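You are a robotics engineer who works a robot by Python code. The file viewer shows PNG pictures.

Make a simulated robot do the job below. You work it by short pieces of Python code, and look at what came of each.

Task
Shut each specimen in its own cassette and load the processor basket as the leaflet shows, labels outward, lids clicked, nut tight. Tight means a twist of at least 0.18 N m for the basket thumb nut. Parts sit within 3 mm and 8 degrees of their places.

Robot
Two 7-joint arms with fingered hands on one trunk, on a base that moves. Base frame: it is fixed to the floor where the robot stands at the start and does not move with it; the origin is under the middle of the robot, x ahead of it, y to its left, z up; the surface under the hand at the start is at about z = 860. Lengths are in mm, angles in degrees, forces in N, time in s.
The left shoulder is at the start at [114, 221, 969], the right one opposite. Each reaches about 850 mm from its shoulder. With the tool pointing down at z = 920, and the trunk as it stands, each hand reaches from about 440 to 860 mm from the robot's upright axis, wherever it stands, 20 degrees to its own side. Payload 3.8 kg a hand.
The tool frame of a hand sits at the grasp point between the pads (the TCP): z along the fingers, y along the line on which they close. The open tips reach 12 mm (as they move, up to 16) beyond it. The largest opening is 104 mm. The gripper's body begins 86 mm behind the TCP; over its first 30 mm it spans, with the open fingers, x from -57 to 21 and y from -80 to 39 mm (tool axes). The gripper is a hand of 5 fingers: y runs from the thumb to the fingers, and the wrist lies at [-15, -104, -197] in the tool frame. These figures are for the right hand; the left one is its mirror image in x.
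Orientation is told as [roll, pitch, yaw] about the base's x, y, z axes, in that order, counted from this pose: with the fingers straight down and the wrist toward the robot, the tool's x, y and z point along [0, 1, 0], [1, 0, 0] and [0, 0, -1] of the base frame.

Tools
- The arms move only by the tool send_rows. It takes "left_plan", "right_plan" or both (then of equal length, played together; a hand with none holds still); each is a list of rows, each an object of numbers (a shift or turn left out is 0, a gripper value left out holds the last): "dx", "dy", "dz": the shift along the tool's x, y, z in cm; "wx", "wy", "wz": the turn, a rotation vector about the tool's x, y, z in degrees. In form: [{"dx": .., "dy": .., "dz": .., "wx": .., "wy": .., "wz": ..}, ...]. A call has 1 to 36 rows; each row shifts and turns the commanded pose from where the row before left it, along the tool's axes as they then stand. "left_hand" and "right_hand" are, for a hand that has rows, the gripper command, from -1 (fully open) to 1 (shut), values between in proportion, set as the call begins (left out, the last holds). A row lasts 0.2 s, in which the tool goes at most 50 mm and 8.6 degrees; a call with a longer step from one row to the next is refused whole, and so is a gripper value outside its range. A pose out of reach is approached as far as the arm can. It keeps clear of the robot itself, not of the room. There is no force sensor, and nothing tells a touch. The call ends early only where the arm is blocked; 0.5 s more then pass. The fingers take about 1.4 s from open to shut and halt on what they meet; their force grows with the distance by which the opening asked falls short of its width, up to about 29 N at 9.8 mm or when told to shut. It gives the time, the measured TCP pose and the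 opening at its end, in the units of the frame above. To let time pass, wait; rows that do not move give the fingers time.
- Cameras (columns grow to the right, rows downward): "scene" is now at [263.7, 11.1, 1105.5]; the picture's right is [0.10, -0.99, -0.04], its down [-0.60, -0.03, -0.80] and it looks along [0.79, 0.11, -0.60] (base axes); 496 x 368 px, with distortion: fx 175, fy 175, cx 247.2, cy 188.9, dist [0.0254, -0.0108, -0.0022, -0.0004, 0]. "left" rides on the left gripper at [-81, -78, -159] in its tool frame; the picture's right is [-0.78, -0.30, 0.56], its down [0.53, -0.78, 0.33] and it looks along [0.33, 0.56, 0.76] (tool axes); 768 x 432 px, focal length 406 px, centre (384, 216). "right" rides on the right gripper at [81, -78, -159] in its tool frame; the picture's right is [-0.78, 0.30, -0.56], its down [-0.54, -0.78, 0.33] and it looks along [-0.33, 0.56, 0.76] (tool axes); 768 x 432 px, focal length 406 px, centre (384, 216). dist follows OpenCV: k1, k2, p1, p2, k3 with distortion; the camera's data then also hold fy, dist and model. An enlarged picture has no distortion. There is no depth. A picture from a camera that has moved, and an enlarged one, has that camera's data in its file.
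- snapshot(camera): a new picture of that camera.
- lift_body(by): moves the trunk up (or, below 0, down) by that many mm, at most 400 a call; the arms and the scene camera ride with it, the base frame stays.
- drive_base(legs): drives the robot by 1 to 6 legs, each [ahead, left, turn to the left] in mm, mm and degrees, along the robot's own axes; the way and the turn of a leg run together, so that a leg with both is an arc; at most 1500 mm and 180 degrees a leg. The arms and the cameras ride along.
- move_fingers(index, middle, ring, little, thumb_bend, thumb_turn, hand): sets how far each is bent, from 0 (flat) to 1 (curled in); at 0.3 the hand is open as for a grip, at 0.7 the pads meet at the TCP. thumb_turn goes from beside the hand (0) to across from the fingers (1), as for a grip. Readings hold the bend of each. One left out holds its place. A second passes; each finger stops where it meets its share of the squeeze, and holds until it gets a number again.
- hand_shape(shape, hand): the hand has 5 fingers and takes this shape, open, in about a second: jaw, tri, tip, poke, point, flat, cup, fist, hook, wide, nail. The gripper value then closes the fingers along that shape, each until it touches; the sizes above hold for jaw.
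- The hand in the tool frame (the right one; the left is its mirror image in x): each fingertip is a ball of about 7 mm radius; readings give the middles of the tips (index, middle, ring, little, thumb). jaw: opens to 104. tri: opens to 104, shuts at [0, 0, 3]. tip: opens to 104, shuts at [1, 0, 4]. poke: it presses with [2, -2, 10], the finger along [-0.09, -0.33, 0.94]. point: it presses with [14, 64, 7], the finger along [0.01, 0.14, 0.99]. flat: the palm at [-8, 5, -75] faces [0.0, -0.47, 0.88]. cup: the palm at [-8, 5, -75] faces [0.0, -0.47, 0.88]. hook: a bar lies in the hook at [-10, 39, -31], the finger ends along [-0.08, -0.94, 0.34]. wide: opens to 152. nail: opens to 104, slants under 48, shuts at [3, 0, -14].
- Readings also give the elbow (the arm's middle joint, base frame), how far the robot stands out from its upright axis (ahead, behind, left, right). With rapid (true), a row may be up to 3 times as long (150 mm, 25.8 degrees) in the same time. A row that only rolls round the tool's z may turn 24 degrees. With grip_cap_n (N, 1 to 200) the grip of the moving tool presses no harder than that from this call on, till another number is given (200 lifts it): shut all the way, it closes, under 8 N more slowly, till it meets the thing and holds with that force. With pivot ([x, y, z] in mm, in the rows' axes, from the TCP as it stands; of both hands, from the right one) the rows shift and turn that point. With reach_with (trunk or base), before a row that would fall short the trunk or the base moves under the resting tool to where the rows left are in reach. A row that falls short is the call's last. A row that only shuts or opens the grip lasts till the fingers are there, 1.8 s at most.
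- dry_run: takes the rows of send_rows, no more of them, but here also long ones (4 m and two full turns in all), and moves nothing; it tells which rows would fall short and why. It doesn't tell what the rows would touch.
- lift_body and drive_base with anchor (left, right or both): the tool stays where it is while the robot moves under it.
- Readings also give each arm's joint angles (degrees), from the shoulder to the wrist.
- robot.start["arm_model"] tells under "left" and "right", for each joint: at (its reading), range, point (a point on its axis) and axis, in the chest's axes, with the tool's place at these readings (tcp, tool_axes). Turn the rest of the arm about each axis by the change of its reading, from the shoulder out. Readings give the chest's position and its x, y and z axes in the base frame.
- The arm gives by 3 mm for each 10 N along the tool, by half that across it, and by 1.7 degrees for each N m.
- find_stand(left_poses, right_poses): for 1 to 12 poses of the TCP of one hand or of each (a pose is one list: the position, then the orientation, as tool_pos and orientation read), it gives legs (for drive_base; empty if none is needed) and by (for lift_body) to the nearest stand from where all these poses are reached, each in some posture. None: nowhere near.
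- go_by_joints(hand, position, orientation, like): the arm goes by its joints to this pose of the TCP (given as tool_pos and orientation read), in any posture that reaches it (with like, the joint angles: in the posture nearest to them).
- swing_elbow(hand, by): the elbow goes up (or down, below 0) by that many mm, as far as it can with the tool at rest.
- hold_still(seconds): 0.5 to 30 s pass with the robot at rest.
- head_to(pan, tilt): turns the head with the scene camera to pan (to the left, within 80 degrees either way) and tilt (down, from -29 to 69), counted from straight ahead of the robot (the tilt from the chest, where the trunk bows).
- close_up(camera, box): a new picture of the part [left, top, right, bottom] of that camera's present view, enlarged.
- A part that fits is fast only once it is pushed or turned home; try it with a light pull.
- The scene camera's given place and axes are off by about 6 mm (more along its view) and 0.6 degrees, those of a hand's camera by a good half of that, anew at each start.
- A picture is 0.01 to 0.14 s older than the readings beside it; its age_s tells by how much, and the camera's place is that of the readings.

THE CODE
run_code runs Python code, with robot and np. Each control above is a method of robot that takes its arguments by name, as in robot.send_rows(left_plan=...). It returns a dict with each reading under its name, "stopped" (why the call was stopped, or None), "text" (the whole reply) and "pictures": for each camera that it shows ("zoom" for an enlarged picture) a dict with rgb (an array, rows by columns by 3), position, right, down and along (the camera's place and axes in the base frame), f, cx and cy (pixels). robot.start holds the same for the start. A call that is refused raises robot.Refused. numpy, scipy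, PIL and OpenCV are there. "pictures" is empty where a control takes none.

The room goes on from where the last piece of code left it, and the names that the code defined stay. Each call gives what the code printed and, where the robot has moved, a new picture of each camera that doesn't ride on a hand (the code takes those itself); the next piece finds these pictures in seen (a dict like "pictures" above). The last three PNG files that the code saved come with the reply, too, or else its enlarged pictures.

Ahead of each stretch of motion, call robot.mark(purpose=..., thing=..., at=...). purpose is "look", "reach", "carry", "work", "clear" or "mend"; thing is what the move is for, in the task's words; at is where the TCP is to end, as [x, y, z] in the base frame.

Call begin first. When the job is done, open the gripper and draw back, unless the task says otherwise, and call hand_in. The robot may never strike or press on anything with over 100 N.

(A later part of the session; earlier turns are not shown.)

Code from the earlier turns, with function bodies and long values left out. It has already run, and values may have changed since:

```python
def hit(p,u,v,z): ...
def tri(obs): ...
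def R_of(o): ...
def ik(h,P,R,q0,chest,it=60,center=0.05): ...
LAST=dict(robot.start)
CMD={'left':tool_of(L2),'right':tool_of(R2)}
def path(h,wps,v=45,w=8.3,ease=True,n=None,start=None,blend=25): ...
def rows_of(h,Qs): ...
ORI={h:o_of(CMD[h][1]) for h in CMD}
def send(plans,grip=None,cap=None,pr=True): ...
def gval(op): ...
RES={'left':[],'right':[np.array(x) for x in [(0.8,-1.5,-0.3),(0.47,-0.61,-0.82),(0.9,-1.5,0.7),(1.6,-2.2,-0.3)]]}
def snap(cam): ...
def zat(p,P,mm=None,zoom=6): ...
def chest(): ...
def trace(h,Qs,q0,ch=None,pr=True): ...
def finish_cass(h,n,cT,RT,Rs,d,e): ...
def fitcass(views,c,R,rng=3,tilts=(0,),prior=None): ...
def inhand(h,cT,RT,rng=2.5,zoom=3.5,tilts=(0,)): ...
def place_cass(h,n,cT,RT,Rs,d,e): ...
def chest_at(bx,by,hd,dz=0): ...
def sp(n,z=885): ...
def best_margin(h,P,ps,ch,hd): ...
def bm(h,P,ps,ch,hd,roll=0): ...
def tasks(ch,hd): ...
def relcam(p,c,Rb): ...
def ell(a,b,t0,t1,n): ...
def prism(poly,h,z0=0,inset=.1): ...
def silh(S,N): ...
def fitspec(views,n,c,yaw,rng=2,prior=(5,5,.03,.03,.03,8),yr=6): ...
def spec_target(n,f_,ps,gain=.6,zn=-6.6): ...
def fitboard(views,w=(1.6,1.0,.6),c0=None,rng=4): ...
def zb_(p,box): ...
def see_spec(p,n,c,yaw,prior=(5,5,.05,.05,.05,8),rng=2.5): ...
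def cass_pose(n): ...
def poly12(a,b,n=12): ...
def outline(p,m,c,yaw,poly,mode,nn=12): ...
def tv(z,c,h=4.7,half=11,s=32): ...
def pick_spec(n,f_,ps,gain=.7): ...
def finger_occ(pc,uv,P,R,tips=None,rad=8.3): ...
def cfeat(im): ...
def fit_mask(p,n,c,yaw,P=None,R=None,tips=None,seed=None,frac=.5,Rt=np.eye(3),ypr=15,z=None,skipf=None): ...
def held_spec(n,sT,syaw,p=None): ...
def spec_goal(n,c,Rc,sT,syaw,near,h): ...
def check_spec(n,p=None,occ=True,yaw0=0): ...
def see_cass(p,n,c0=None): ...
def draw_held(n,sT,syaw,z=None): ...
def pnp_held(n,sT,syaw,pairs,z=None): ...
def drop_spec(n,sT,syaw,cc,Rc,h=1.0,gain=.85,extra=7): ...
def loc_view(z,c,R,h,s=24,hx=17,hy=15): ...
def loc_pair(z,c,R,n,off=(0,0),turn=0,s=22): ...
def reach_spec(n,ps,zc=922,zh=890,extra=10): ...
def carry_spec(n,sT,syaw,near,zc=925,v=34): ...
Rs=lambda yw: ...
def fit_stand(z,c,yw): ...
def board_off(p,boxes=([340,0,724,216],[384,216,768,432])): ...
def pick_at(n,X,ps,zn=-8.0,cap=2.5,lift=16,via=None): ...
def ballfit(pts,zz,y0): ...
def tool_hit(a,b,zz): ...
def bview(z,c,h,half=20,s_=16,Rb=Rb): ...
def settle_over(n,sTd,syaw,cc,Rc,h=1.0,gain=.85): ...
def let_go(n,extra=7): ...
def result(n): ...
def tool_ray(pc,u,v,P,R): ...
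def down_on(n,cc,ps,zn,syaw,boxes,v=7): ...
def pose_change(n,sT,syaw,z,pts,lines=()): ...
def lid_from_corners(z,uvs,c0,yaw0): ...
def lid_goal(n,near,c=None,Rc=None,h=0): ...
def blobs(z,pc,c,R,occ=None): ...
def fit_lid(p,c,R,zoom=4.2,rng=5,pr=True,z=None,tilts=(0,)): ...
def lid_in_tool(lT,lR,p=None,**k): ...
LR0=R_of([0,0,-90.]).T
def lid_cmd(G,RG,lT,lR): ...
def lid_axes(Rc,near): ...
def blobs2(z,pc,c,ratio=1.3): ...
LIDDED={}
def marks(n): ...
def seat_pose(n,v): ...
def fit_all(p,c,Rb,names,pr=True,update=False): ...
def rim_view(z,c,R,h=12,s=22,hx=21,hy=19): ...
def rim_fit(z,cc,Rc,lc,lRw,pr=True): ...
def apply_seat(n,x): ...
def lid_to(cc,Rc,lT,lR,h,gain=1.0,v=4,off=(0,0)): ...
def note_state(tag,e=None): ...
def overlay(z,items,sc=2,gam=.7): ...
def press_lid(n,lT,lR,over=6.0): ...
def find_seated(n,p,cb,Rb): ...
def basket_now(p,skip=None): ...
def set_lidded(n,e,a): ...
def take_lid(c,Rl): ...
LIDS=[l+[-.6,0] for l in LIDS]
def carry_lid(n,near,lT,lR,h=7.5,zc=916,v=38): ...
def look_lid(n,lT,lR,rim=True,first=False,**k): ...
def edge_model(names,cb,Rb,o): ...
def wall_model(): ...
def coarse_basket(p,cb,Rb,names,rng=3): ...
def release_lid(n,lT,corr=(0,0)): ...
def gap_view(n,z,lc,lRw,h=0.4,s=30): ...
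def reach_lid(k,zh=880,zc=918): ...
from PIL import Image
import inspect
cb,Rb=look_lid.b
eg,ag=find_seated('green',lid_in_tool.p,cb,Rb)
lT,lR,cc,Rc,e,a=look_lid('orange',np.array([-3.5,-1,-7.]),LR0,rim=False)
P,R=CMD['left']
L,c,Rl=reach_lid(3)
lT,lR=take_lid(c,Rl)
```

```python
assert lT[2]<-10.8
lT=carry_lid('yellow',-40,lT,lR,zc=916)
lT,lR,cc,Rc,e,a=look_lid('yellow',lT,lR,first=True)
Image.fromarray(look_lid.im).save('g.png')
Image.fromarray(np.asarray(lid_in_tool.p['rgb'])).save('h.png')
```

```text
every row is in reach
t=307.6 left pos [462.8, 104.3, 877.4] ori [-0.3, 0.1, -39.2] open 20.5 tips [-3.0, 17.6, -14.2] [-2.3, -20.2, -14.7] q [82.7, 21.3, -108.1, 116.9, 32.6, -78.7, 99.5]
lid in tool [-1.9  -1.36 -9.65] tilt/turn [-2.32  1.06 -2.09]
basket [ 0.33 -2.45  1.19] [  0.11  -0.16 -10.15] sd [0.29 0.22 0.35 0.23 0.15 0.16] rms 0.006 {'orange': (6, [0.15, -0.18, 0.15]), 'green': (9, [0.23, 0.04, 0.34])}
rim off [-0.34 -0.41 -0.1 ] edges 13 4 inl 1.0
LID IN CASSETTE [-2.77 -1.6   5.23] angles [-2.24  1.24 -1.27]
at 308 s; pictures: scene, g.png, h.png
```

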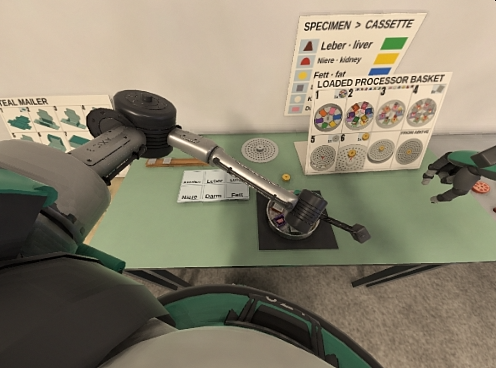

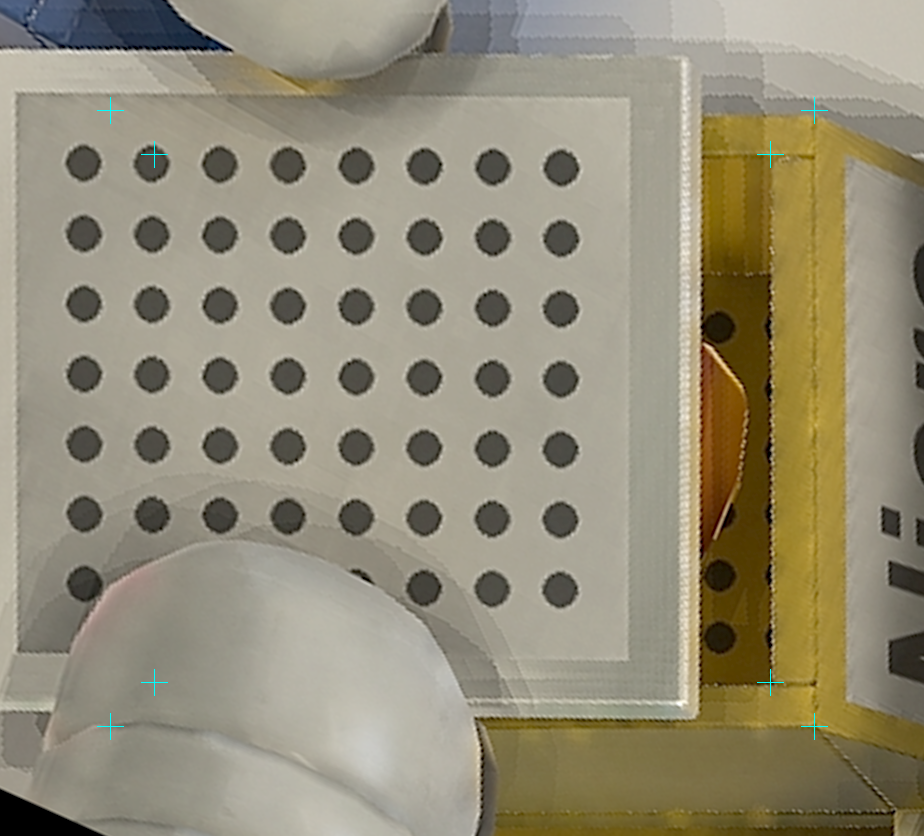

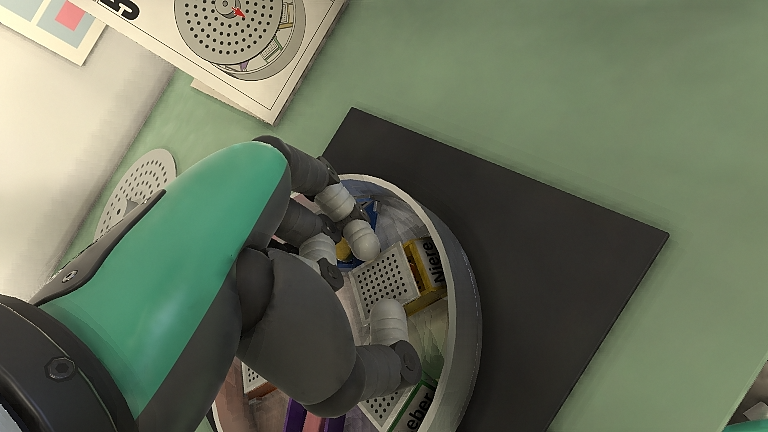

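```python
lid_to(cc,Rc,lT,lR,4.6,gain=.85)
lT,lR,cc,Rc,e,a=look_lid('yellow',lT,lR,rim=False)
Image.fromarray(look_lid.im).save('a.png')
```

```text
move [-0.61 -2.29 -0.63] [  1.32   2.19 -37.83]
t=308.4 left pos [463.2, 102.1, 875.8] ori [1.3, 2.0, -37.7] open 20.4 tips [-3.0, 17.6, -14.2] [-2.3, -20.2, -14.7] q [82.5, 19.5, -107.1, 114.6, 35.7, -80.3, 98.6]
lid in tool [-1.9  -1.44 -9.61] tilt/turn [-0.41 -0.02 -2.14]
basket [ 0.03 -2.09  2.38] [  0.15   0.11 -10.4 ] sd [0.24 0.2  0.28 0.18 0.13 0.16] rms 0.007 {'orange': (6, [0.16, -0.18, 0.12]), 'green': (13, [0.24, 0.05, 0.33])}
LID IN CASSETTE [-0.26  0.31  3.29] angles [-0.59  0.06  0.21]
at 308 s; pictures: scene, a.png
```

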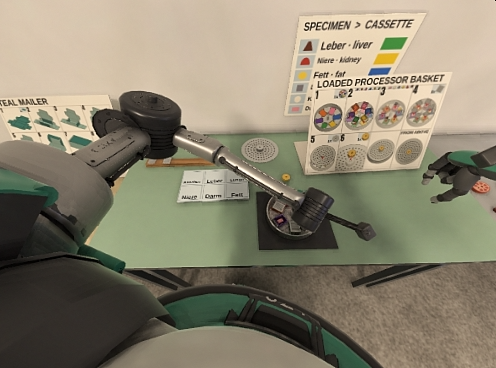

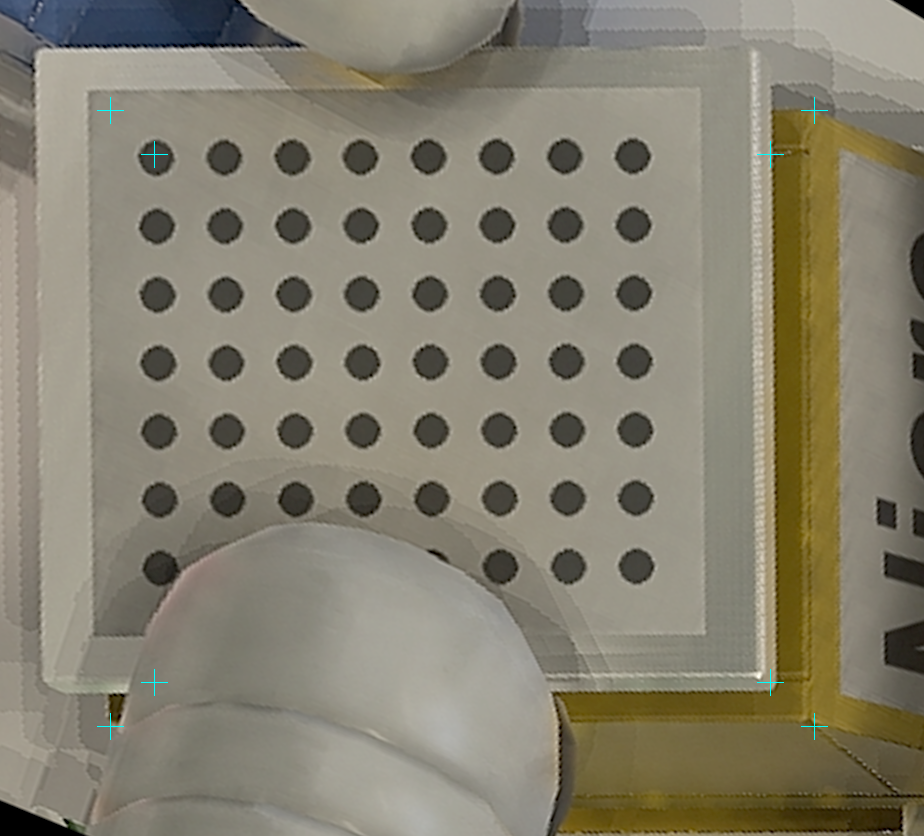

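```python
lid_to(cc,Rc,lT,lR,1.8,gain=.3,v=3)
lT,lR,cc,Rc,e,a=look_lid('yellow',lT,lR,rim=False)
Image.fromarray(look_lid.im).save('g.png')
```

```text
move [-0.14  0.02 -1.5 ] [  1.4    2.77 -38.03]
t=309.0 left pos [462.4, 102.5, 874.8] ori [1.5, 2.8, -38.0] open 20.4 tips [-3.0, 17.6, -14.2] [-2.3, -20.2, -14.7] q [82.5, 19.6, -107.0, 114.5, 36.4, -80.0, 97.8]
lid in tool [-1.9  -1.45 -9.62] tilt/turn [ 0.15 -0.04 -2.14]
basket [ 0.63 -2.94  1.46] [  0.03   0.07 -10.21] sd [0.25 0.22 0.31 0.2  0.13 0.16] rms 0.007 {'orange': (6, [0.17, -0.19, 0.12]), 'green': (11, [0.24, 0.05, 0.34])}
LID IN CASSETTE [-0.4  -0.85  2.67] angles [ 0.07 -0.05 -0.19]
at 309 s; pictures: scene, g.png
```

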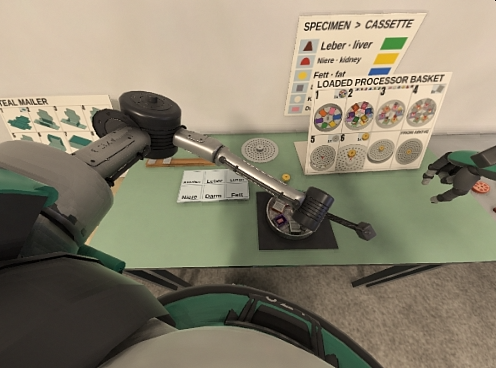

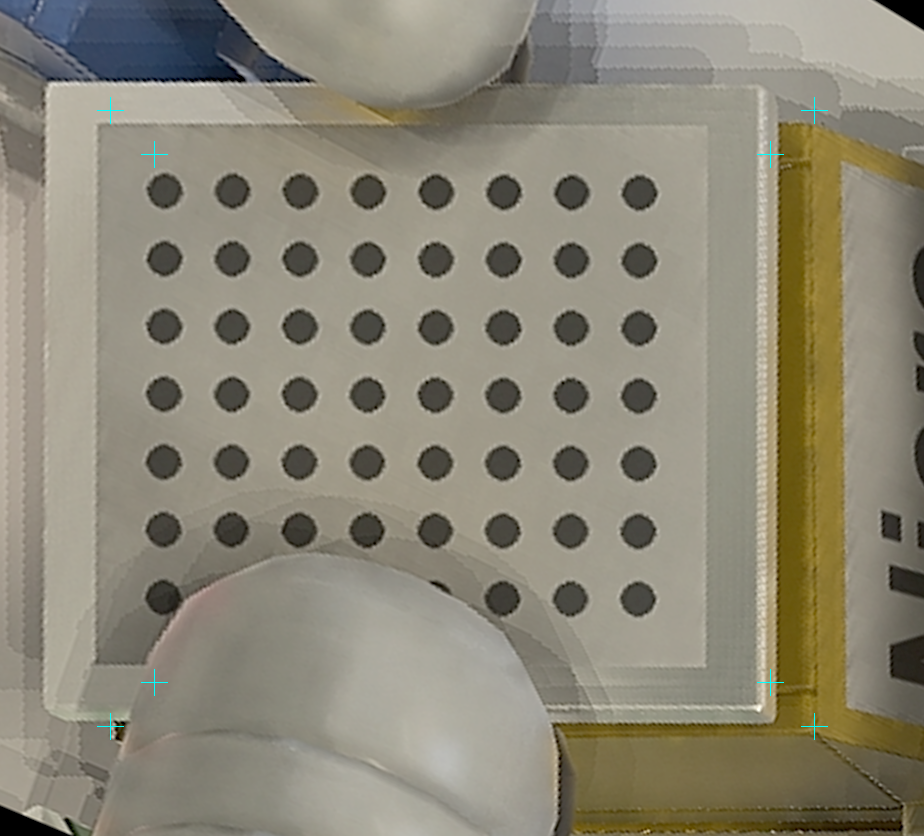

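```python
lid_to(cc,Rc,lT,lR,1.6,gain=.4,v=3)
lT,lR,cc,Rc,e,a=release_lid('yellow',lT)
P,R=CMD['left']
Image.fromarray(gap_view('yellow',fit_lid.z,P+R@lT,R@lR,h=1.6)).save('h.png')
```

```text
move [ 0.16 -0.35 -1.07] [  1.35   2.71 -37.85]
t=309.5 left pos [462.2, 101.6, 873.9] ori [1.4, 2.7, -37.6] open 20.4 tips [-3.0, 17.6, -14.2] [-2.3, -20.2, -14.7] q [82.2, 19.2, -107.0, 114.1, 36.4, -80.2, 98.1]
t=311.2 left pos [463.6, 101.3, 876.6] ori [0.2, 0.0, -37.6] open 31.0 tips [-2.0, 22.0, -14.6] [-2.3, -23.3, -15.0] q [82.1, 20.3, -107.6, 116.2, 32.7, -80.4, 100.3]
lid in tool [-3.04 -2.   -5.99] tilt/turn [ 0.13  0.22 -2.43]
basket [-0.33 -3.34  2.55] [ -0.07   0.13 -10.4 ] sd [0.41 0.29 0.51 0.28 0.2  0.17] rms 0.007 {'orange': (6, [0.12, -0.15, 0.15]), 'green': (5, [0.19, 0.03, 0.23])}
LID IN CASSETTE [-0.19 -0.86  1.28] angles [ 0.05  0.09 -0.11]
at 311 s; pictures: scene, h.png
```

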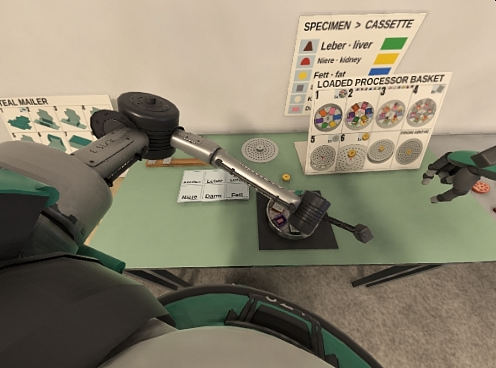

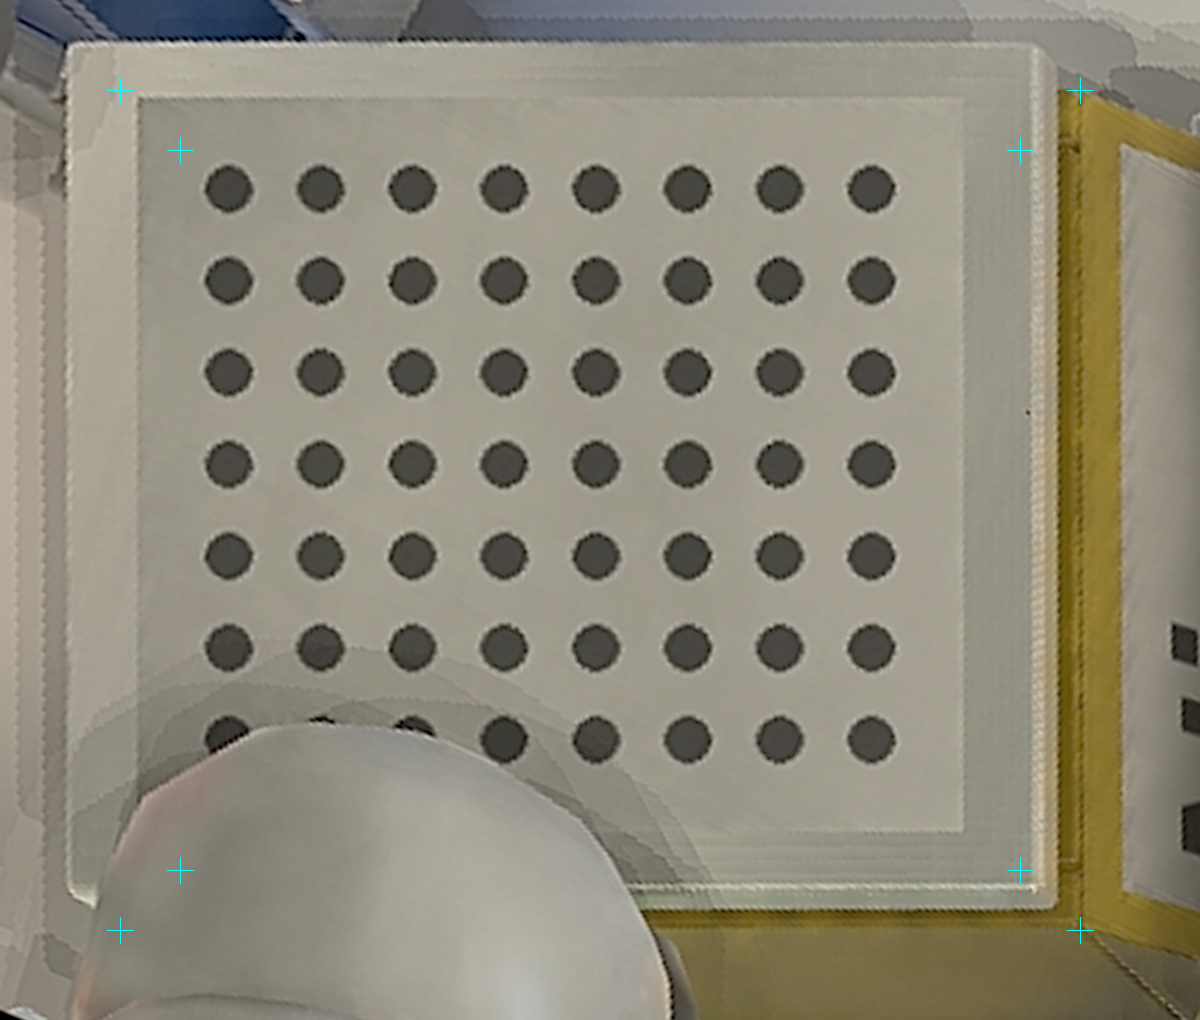

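```python
def press_lid(n,lT,lR,over=6.0):
    P,R=CMD['left'];yw=ORI['left'][2];R0_=R_of([0,0,yw]);top=P+R@lT
    Pa=top-R0_@[-3.2,-.6,-6.8]+[0,0,2.8];Pa[2]=max(Pa[2],P[2]);Pb=top-R0_@[-3.2,-.6,-6.8]-[0,0,over]
    robot.mark(purpose='work',thing='lid of the '+n+' cassette',at=[round(float(x)) for x in Pb])
    qa=np.r_[Pa,0,0,yw]
    send({'left':[qa,qa]+path('left',[(Pb,yw)],v=3.7,start=(Pa,qa[3:]))},{'left':gval(10)},cap=200)
    return Pa,Pb
e0=e.copy()
Pa,Pb=press_lid('yellow',lT,lR,over=8.5)
lT,lR=lid_in_tool(np.array([-2.5,-.5,-10.]),LR0,pr=False)
P,R=CMD['left']
Image.fromarray(gap_view('yellow',fit_lid.z,P+R@lT,R@lR)).save('a.png')
```

```text
!! off by 4.565123091282893
t=313.1 left pos [460.4, 99.2, 874.2] ori [0.6, -0.2, -38.2] open 10.0 tips [-3.2, 10.9, -14.2] [-1.8, -12.0, -15.3] q [82.2, 19.5, -108.5, 115.3, 32.4, -79.9, 100.5]
lid in tool [-0.23 -1.94 -8.16] tilt/turn [ 0.45  0.66 -1.59]
at 313 s; pictures: scene, a.png
```

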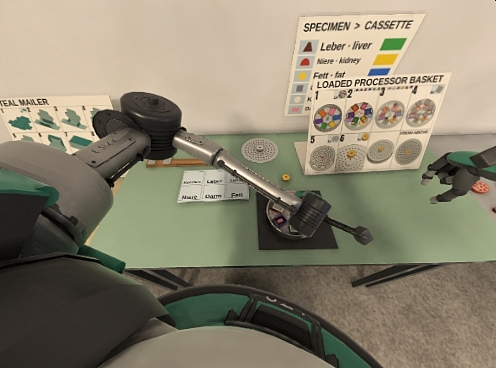

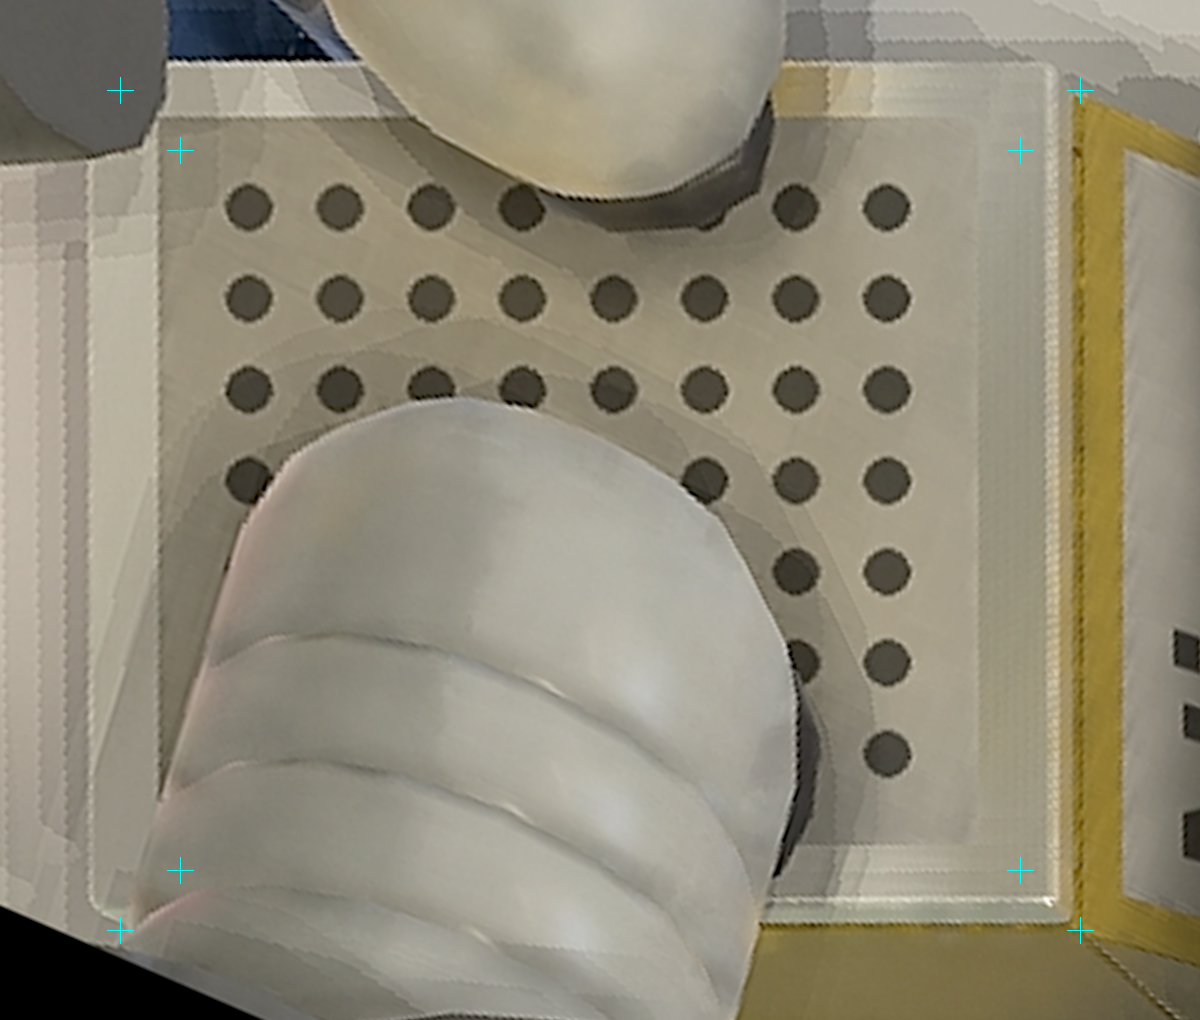

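```python
print(CMD['left'][0],Pa,Pb,RES['left'][-4:])
lT,lR,cc,Rc,e,a=look_lid('yellow',lT,lR,rim=False)
P,R=CMD['left'];p=lid_in_tool.p
z=zat(p,cc+Rc@[8,-6,12],zoom=6)
Image.fromarray(np.asarray(z['rgb']).astype(np.uint8)).resize((1536,864),Image.LANCZOS).save('g.png')
```

```text
[462.05 102.26 871.24] [462.05 102.26 882.54] [462.05 102.26 871.24] [array([-1.26,  1.37, -1.94]), array([ 0.55,  0.03, -3.95]), array([-1.77, -1.79,  3.92]), array([-1.65, -3.06,  2.96])]
lid in tool [-0.21 -1.92 -8.11] tilt/turn [ 0.43  0.65 -1.59]
basket [ 3.37 -3.4  -1.66] [ -0.28  -1.92 -10.09] sd [0.32 0.26 0.44 0.28 0.18 0.17] rms 0.053 {'orange': (5, [0.28, -0.27, 0.07]), 'green': (10, [0.37, 0.11, 0.49])}
LID IN CASSETTE [-1.   -5.   -0.91] angles [2.24 1.35 0.46]
at 313 s; pictures: g.png
```

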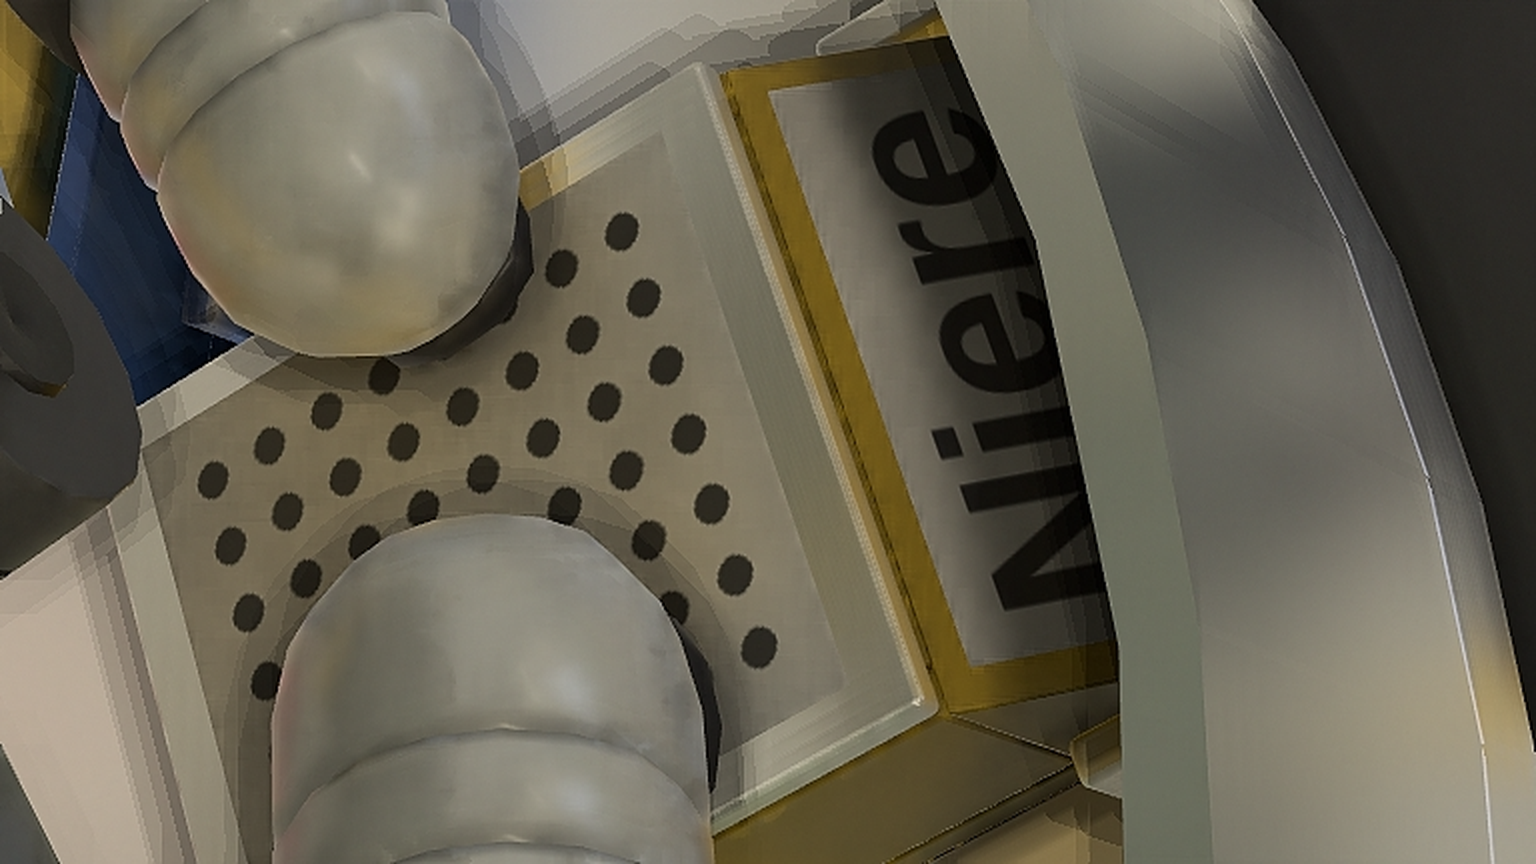

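```python
apply_seat('yellow',np.array([-0.1,-0.4,0.]))
LIDDED['yellow']=(np.array([-4.5,0,13.9]),np.eye(3))
print(LIDS)
s=snap('scene')
z=zb_(s,[60,90,230,215])
Image.fromarray(np.asarray(z['rgb']).astype(np.uint8)).resize((1240,920),Image.LANCZOS).save('h.png')
```

```text
[array([770.4, 310.5]), array([779.45, 367.8 ]), array([788.5, 425.1]), array([797.55, 482.4 ]), array([806.6, 539.7]), array([815.65, 597.  ])]
at 313 s; pictures: h.png
```

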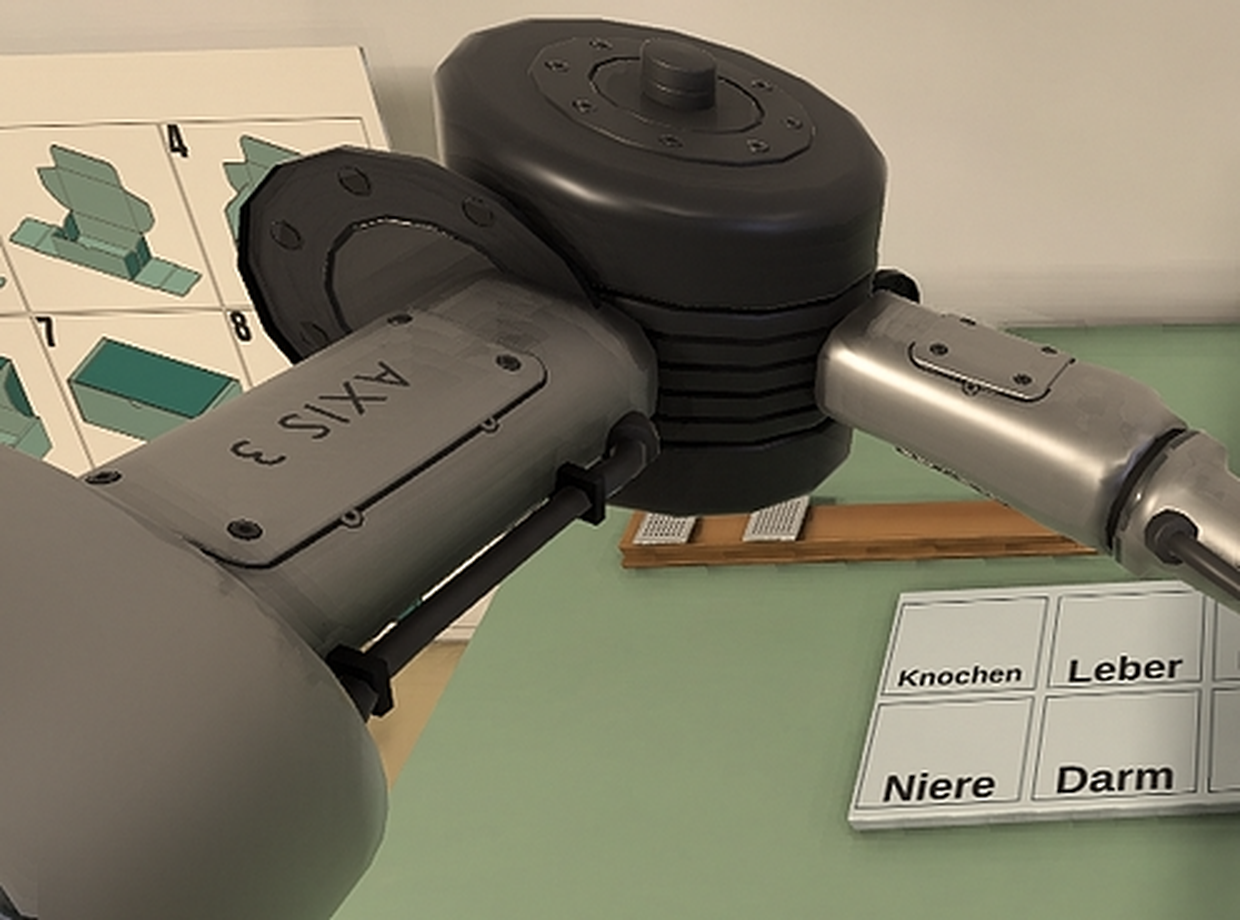

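```python
s0=robot.start['pictures']['scene']
Image.fromarray(np.asarray(s0['rgb']).astype(np.uint8)).resize((1488,1104),Image.LANCZOS).save('a.png')
print(s0['position'],s['position'])
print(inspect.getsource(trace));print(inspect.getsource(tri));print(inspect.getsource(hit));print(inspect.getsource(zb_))
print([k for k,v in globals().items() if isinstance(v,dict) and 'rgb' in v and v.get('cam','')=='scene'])
```

```text
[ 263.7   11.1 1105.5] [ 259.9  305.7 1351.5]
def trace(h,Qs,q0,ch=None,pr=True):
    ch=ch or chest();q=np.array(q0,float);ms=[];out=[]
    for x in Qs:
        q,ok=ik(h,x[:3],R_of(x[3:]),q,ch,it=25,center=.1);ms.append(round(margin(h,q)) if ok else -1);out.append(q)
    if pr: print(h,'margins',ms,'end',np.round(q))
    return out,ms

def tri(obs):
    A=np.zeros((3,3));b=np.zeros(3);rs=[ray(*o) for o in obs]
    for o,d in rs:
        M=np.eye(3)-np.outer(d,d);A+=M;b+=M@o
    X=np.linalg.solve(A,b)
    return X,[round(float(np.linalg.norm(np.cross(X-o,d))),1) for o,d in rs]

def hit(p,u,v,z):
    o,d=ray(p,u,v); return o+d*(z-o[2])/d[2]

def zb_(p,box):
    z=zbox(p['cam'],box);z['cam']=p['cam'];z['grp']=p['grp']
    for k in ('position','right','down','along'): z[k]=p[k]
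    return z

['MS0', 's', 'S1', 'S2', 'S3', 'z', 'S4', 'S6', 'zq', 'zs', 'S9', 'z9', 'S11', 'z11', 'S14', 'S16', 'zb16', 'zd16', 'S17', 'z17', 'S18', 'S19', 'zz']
at 313 s; pictures: a.png
```

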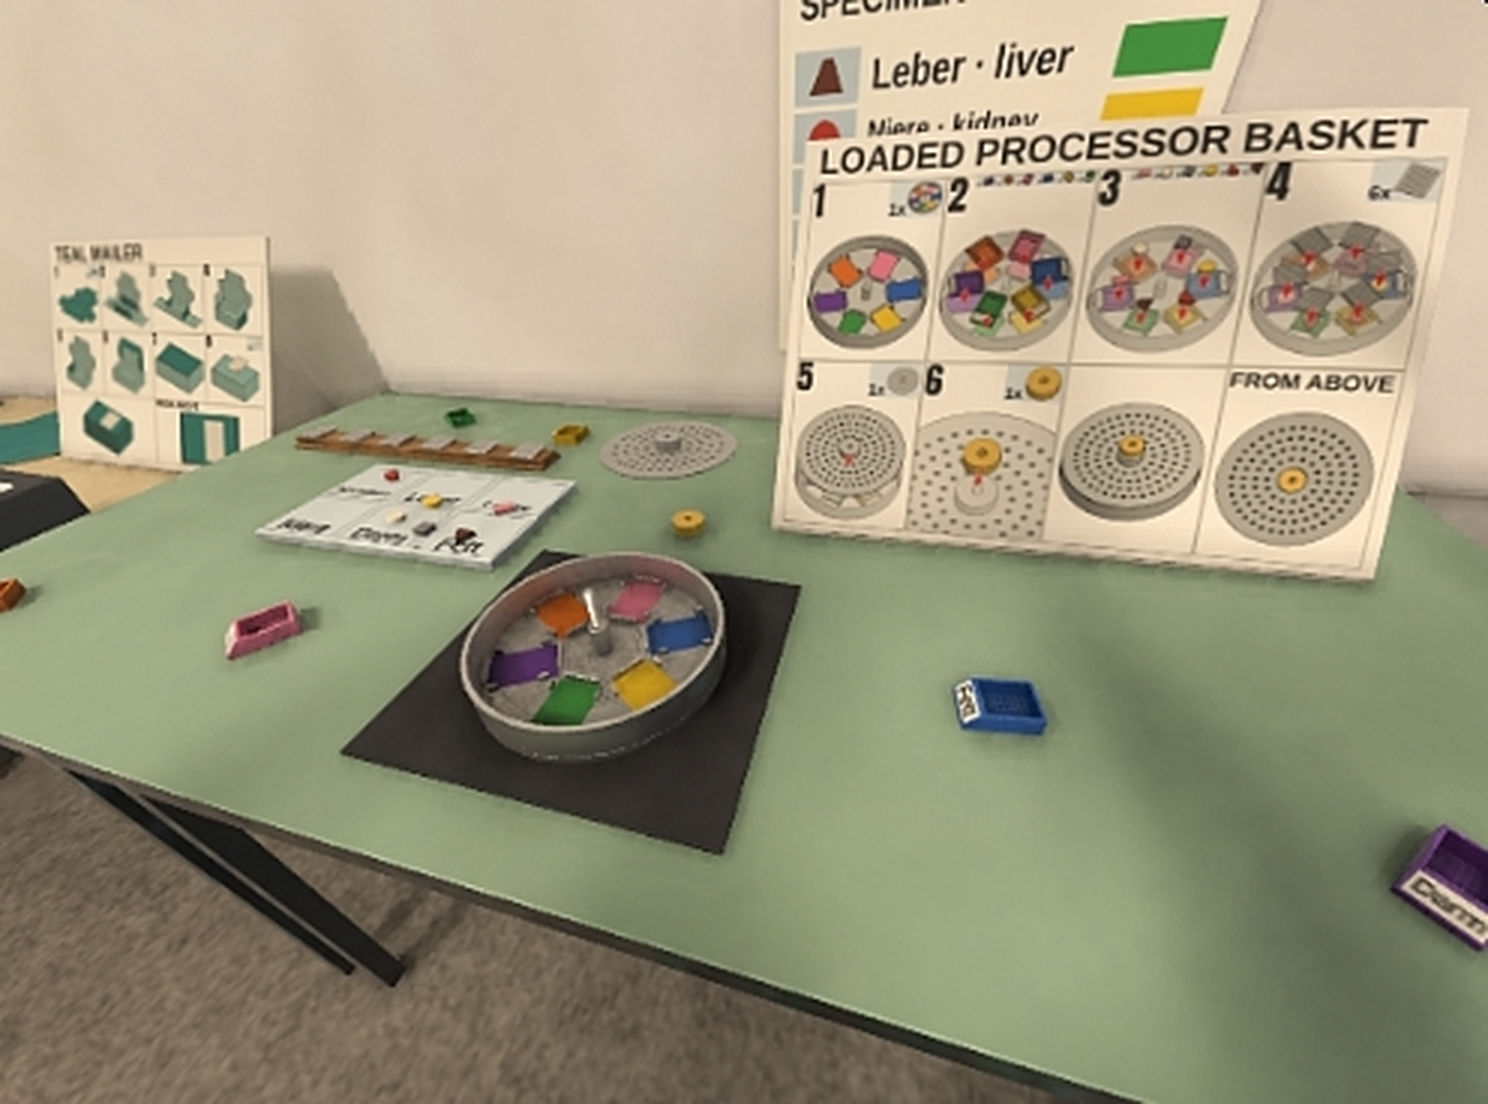

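```python
s0d=dict(s0);s0d['cam']='scene'
for k in ('dist','fy','model'):
    if k in s and k not in s0d: s0d[k]=s[k]
X,r_=tri([(s0d,269/3-.5,237/3-.5),(s,109.5,96.5)]);print('top right corner',X,r_)
for zz_ in (800,820,840,860): print(zz_,hit(s,60+465*170/1240,90+640*125/920,zz_))
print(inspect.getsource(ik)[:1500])
print({k:LAST[k] for k in LAST if 'elbow' in k or 'chest' in k} if isinstance(LAST,dict) else LAST)
```

```text
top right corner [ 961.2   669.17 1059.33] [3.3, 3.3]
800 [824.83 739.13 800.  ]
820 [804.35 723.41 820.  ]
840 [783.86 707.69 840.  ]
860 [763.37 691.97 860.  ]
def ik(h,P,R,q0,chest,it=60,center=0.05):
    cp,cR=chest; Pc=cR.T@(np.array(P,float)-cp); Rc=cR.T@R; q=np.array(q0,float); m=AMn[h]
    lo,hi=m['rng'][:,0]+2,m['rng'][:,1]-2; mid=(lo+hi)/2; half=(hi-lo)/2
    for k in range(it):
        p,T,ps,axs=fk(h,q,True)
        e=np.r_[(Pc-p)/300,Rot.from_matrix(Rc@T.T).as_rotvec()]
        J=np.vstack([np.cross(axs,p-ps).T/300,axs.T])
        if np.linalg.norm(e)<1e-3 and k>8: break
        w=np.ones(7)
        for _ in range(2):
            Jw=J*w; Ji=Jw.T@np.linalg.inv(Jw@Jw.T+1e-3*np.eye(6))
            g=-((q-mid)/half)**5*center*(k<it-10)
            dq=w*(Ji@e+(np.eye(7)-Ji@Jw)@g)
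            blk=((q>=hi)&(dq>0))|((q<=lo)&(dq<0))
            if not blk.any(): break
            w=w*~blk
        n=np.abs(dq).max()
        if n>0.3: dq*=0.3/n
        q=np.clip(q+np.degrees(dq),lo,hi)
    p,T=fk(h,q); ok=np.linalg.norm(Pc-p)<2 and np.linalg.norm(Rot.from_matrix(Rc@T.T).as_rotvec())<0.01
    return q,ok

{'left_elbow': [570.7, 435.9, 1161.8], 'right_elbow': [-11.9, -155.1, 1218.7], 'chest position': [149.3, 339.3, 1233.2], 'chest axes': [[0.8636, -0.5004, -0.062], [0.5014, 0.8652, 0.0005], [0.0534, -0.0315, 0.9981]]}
at 313 s; pictures: none, as the robot has not moved
```

```python
P,R=CMD['left']
robot.mark(purpose='clear',thing='lid of the yellow cassette',at=[round(float(x)) for x in P+[0,0,45]])
L,c,Rl=reach_lid(4)
```

```text
every row is in reach
t=317.1 left pos [809.7, 537.7, 877.4] ori [-0.2, -0.1, -98.6] open 39.6 tips [-0.4, 26.2, -14.0] [-1.4, -27.3, -16.0] q [85.7, 67.8, -112.1, 51.9, 146.8, -69.2, -103.4]
lid at [805.62 539.3  879.43] [ 0.18 -0.12 -9.38] res [-0.13 -0.29 -2.36]
at 317 s; pictures: scene, 1273_zoom.png
```

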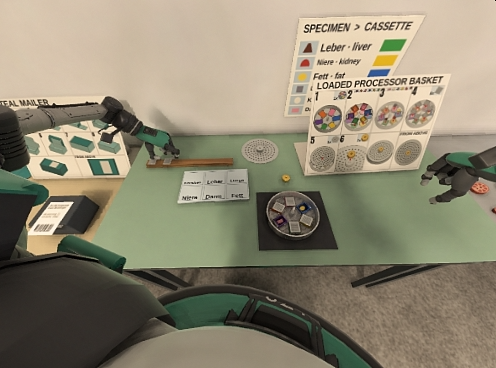

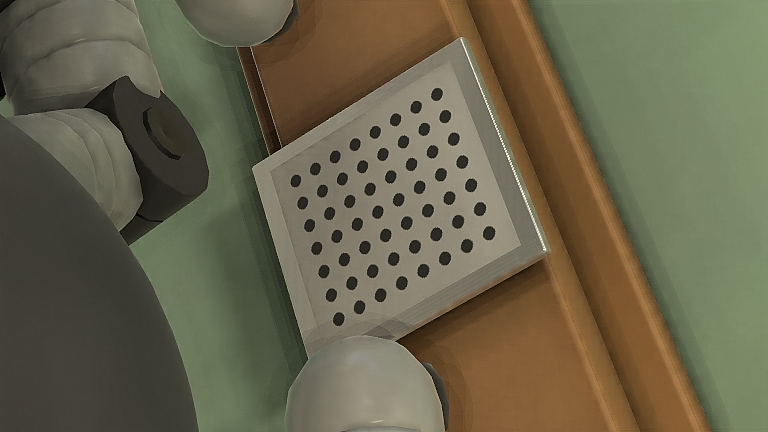

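```python
lT,lR=take_lid(c,Rl)
print(lT,LAST['chest position'])
```

```text
t=318.0 left pos [809.9, 536.9, 864.3] ori [-0.2, 0.0, -99.5] open 39.6 tips [-0.4, 26.2, -14.0] [-1.4, -27.3, -16.0] q [83.4, 67.1, -110.0, 50.5, 146.5, -69.8, -104.9]
lid in tool [ -3.73   0.37 -10.96] tilt/turn [ 0.1  -0.14  0.41]
t=319.4 left pos [807.5, 538.8, 865.6] ori [-0.2, 0.0, -99.5] open 22.7 tips [-2.9, 16.7, -13.6] [-3.7, -19.8, -14.5] q [83.5, 67.5, -110.0, 51.3, 146.3, -69.4, -104.6]
lid in tool [ -2.08  -1.03 -10.64] tilt/turn [ 0.12 -0.07 -0.09]
[ -2.08  -1.03 -10.64] [148.5, 339.9, 1231.1]
at 320 s; pictures: scene, 1277_zoom.png, 1280_zoom.png
```

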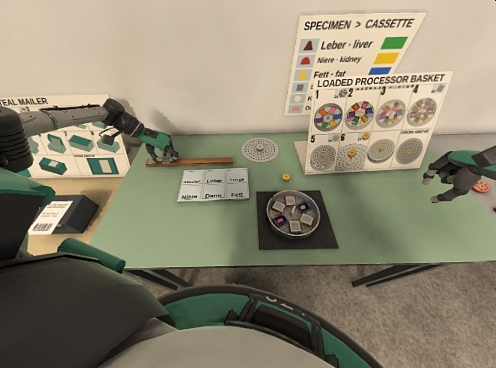

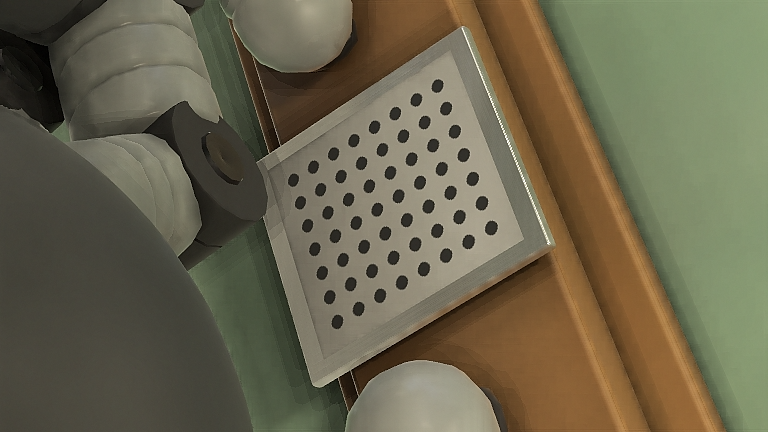

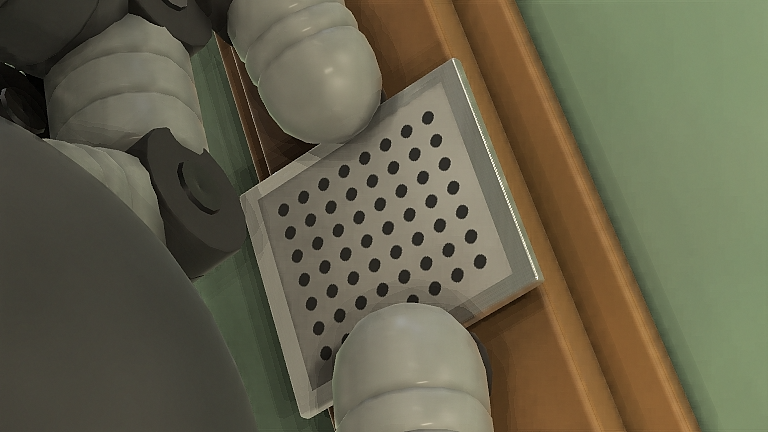

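```python
P,R=CMD['left'];q=np.r_[P-[0,0,1.3],ORI['left']]
send({'left':[q]})
lT,lR=lid_in_tool(lT,lR,pr=False)
```

```text
t=320.3 left pos [807.4, 538.5, 865.9] ori [-0.1, -0.1, -99.5] open 21.8 tips [-2.9, 16.7, -13.6] [-3.7, -19.8, -14.5] q [83.3, 67.4, -109.9, 51.1, 146.4, -69.5, -104.7]
lid in tool [ -2.14  -0.88 -10.7 ] tilt/turn [ 0.15 -0.02 -0.06]
at 320 s; pictures: scene, 1284_zoom.png
```

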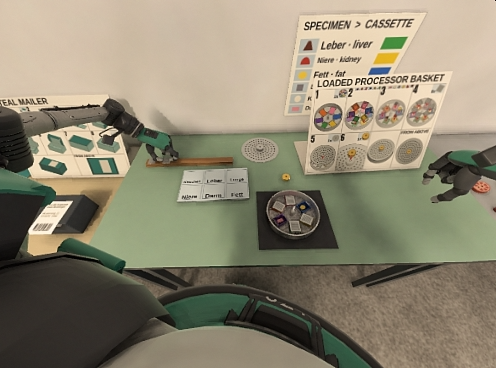

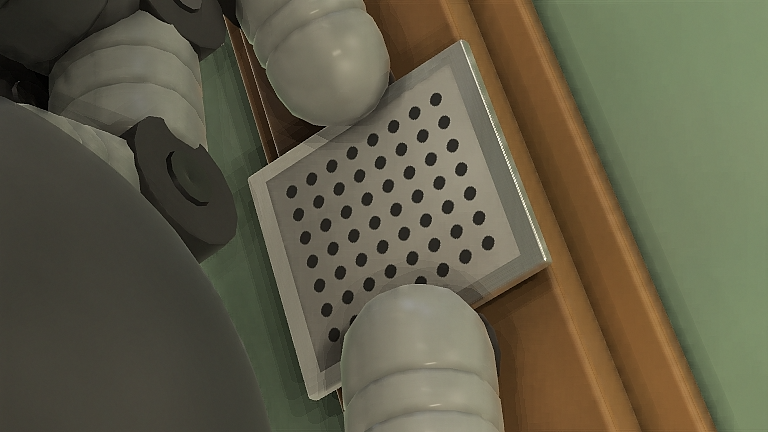

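```python
def carry_lid2(n,near,lT,lR,h=7.5,zc=916,v=38):
    c,Rc=cass_pose(n);G=c+Rc@[-4.5,0,13.5+h]
    def plan(lT,lR,Ps,o0):
        Pt,o=lid_cmd(G,lid_axes(Rc,near),lT,lR);o[:2]=0;o[2]+=360*round((near-o[2])/360)
        d=(Pt-Ps)[:2];d/=np.linalg.norm(d)
        return path('left',[([*(Ps[:2]+d*35),zc-12],o0),([*Pt[:2],zc],o),(Pt,o)],blend=16,v=v,start=(Ps,o0)),Pt
    P0=CMD['left'][0];o0=ORI['left'].copy();Q0=[np.r_[P0+[0,0,6],o0],np.r_[P0+[0,0,14],o0]]
    Q,Pt=plan(lT+[0,-.5,1.],lR,Q0[-1][:3],o0)
    r=robot.dry_run(left_plan=rows_of('left',Q0+Q));t=r['text'].split('\n')[0];print(t);assert 'every row is in reach' in t
    robot.mark(purpose='carry',thing='lid of the '+n+' cassette',at=[round(float(x)) for x in Pt-[0,0,h-2]])
    send({'left':Q0});lT,lR=lid_in_tool(lT+[0,-.3,1.],lR,pr=False)
    assert lT[2]<-8.9,lT
    Q,Pt=plan(lT,lR,CMD['left'][0],o0);send({'left':Q});return lT,lR
lT,lR=carry_lid2('purple',-160,lT,lR,zc=900)
lT,lR,cc,Rc,e,a=look_lid('purple',lT,lR,first=True)
Image.fromarray(look_lid.im).save('g.png')
Image.fromarray(np.asarray(lid_in_tool.p['rgb'])).save('h.png')
```

```text
every row is in reach
t=321.2 left pos [806.6, 537.9, 875.5] ori [-0.1, 0.0, -99.5] open 20.7 tips [-3.4, 17.2, -12.7] [-3.7, -19.8, -14.5] q [84.9, 69.1, -109.5, 53.6, 144.6, -69.7, -103.0]
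lid in tool [ -2.09  -0.77 -10.15] tilt/turn [0.89 0.02 0.02]
t=324.6 left pos [473.7, 175.6, 876.6] ori [0.1, 0.1, -160.0] open 20.4 tips [-3.4, 17.2, -12.7] [-3.0, -19.4, -14.6] q [88.9, 34.0, -109.4, 99.0, 121.7, -57.0, -81.5]
lid in tool [ -1.92  -0.71 -10.11] tilt/turn [ 1.18 -0.31 -0.05]
basket [-0.53 -1.28  1.83] [  0.2    0.18 -10.31] sd [0.17 0.26 0.19 0.19 0.13 0.18] rms 0.023 {'orange': (13, [0.18, -0.2, 0.2]), 'green': (8, [0.27, 0.05, 0.33])}
rim: too few edges
LID IN CASSETTE [ 0.94 -0.62  5.44] angles [ 1.24 -0.57  0.03]
at 325 s; pictures: scene, g.png, h.png
```

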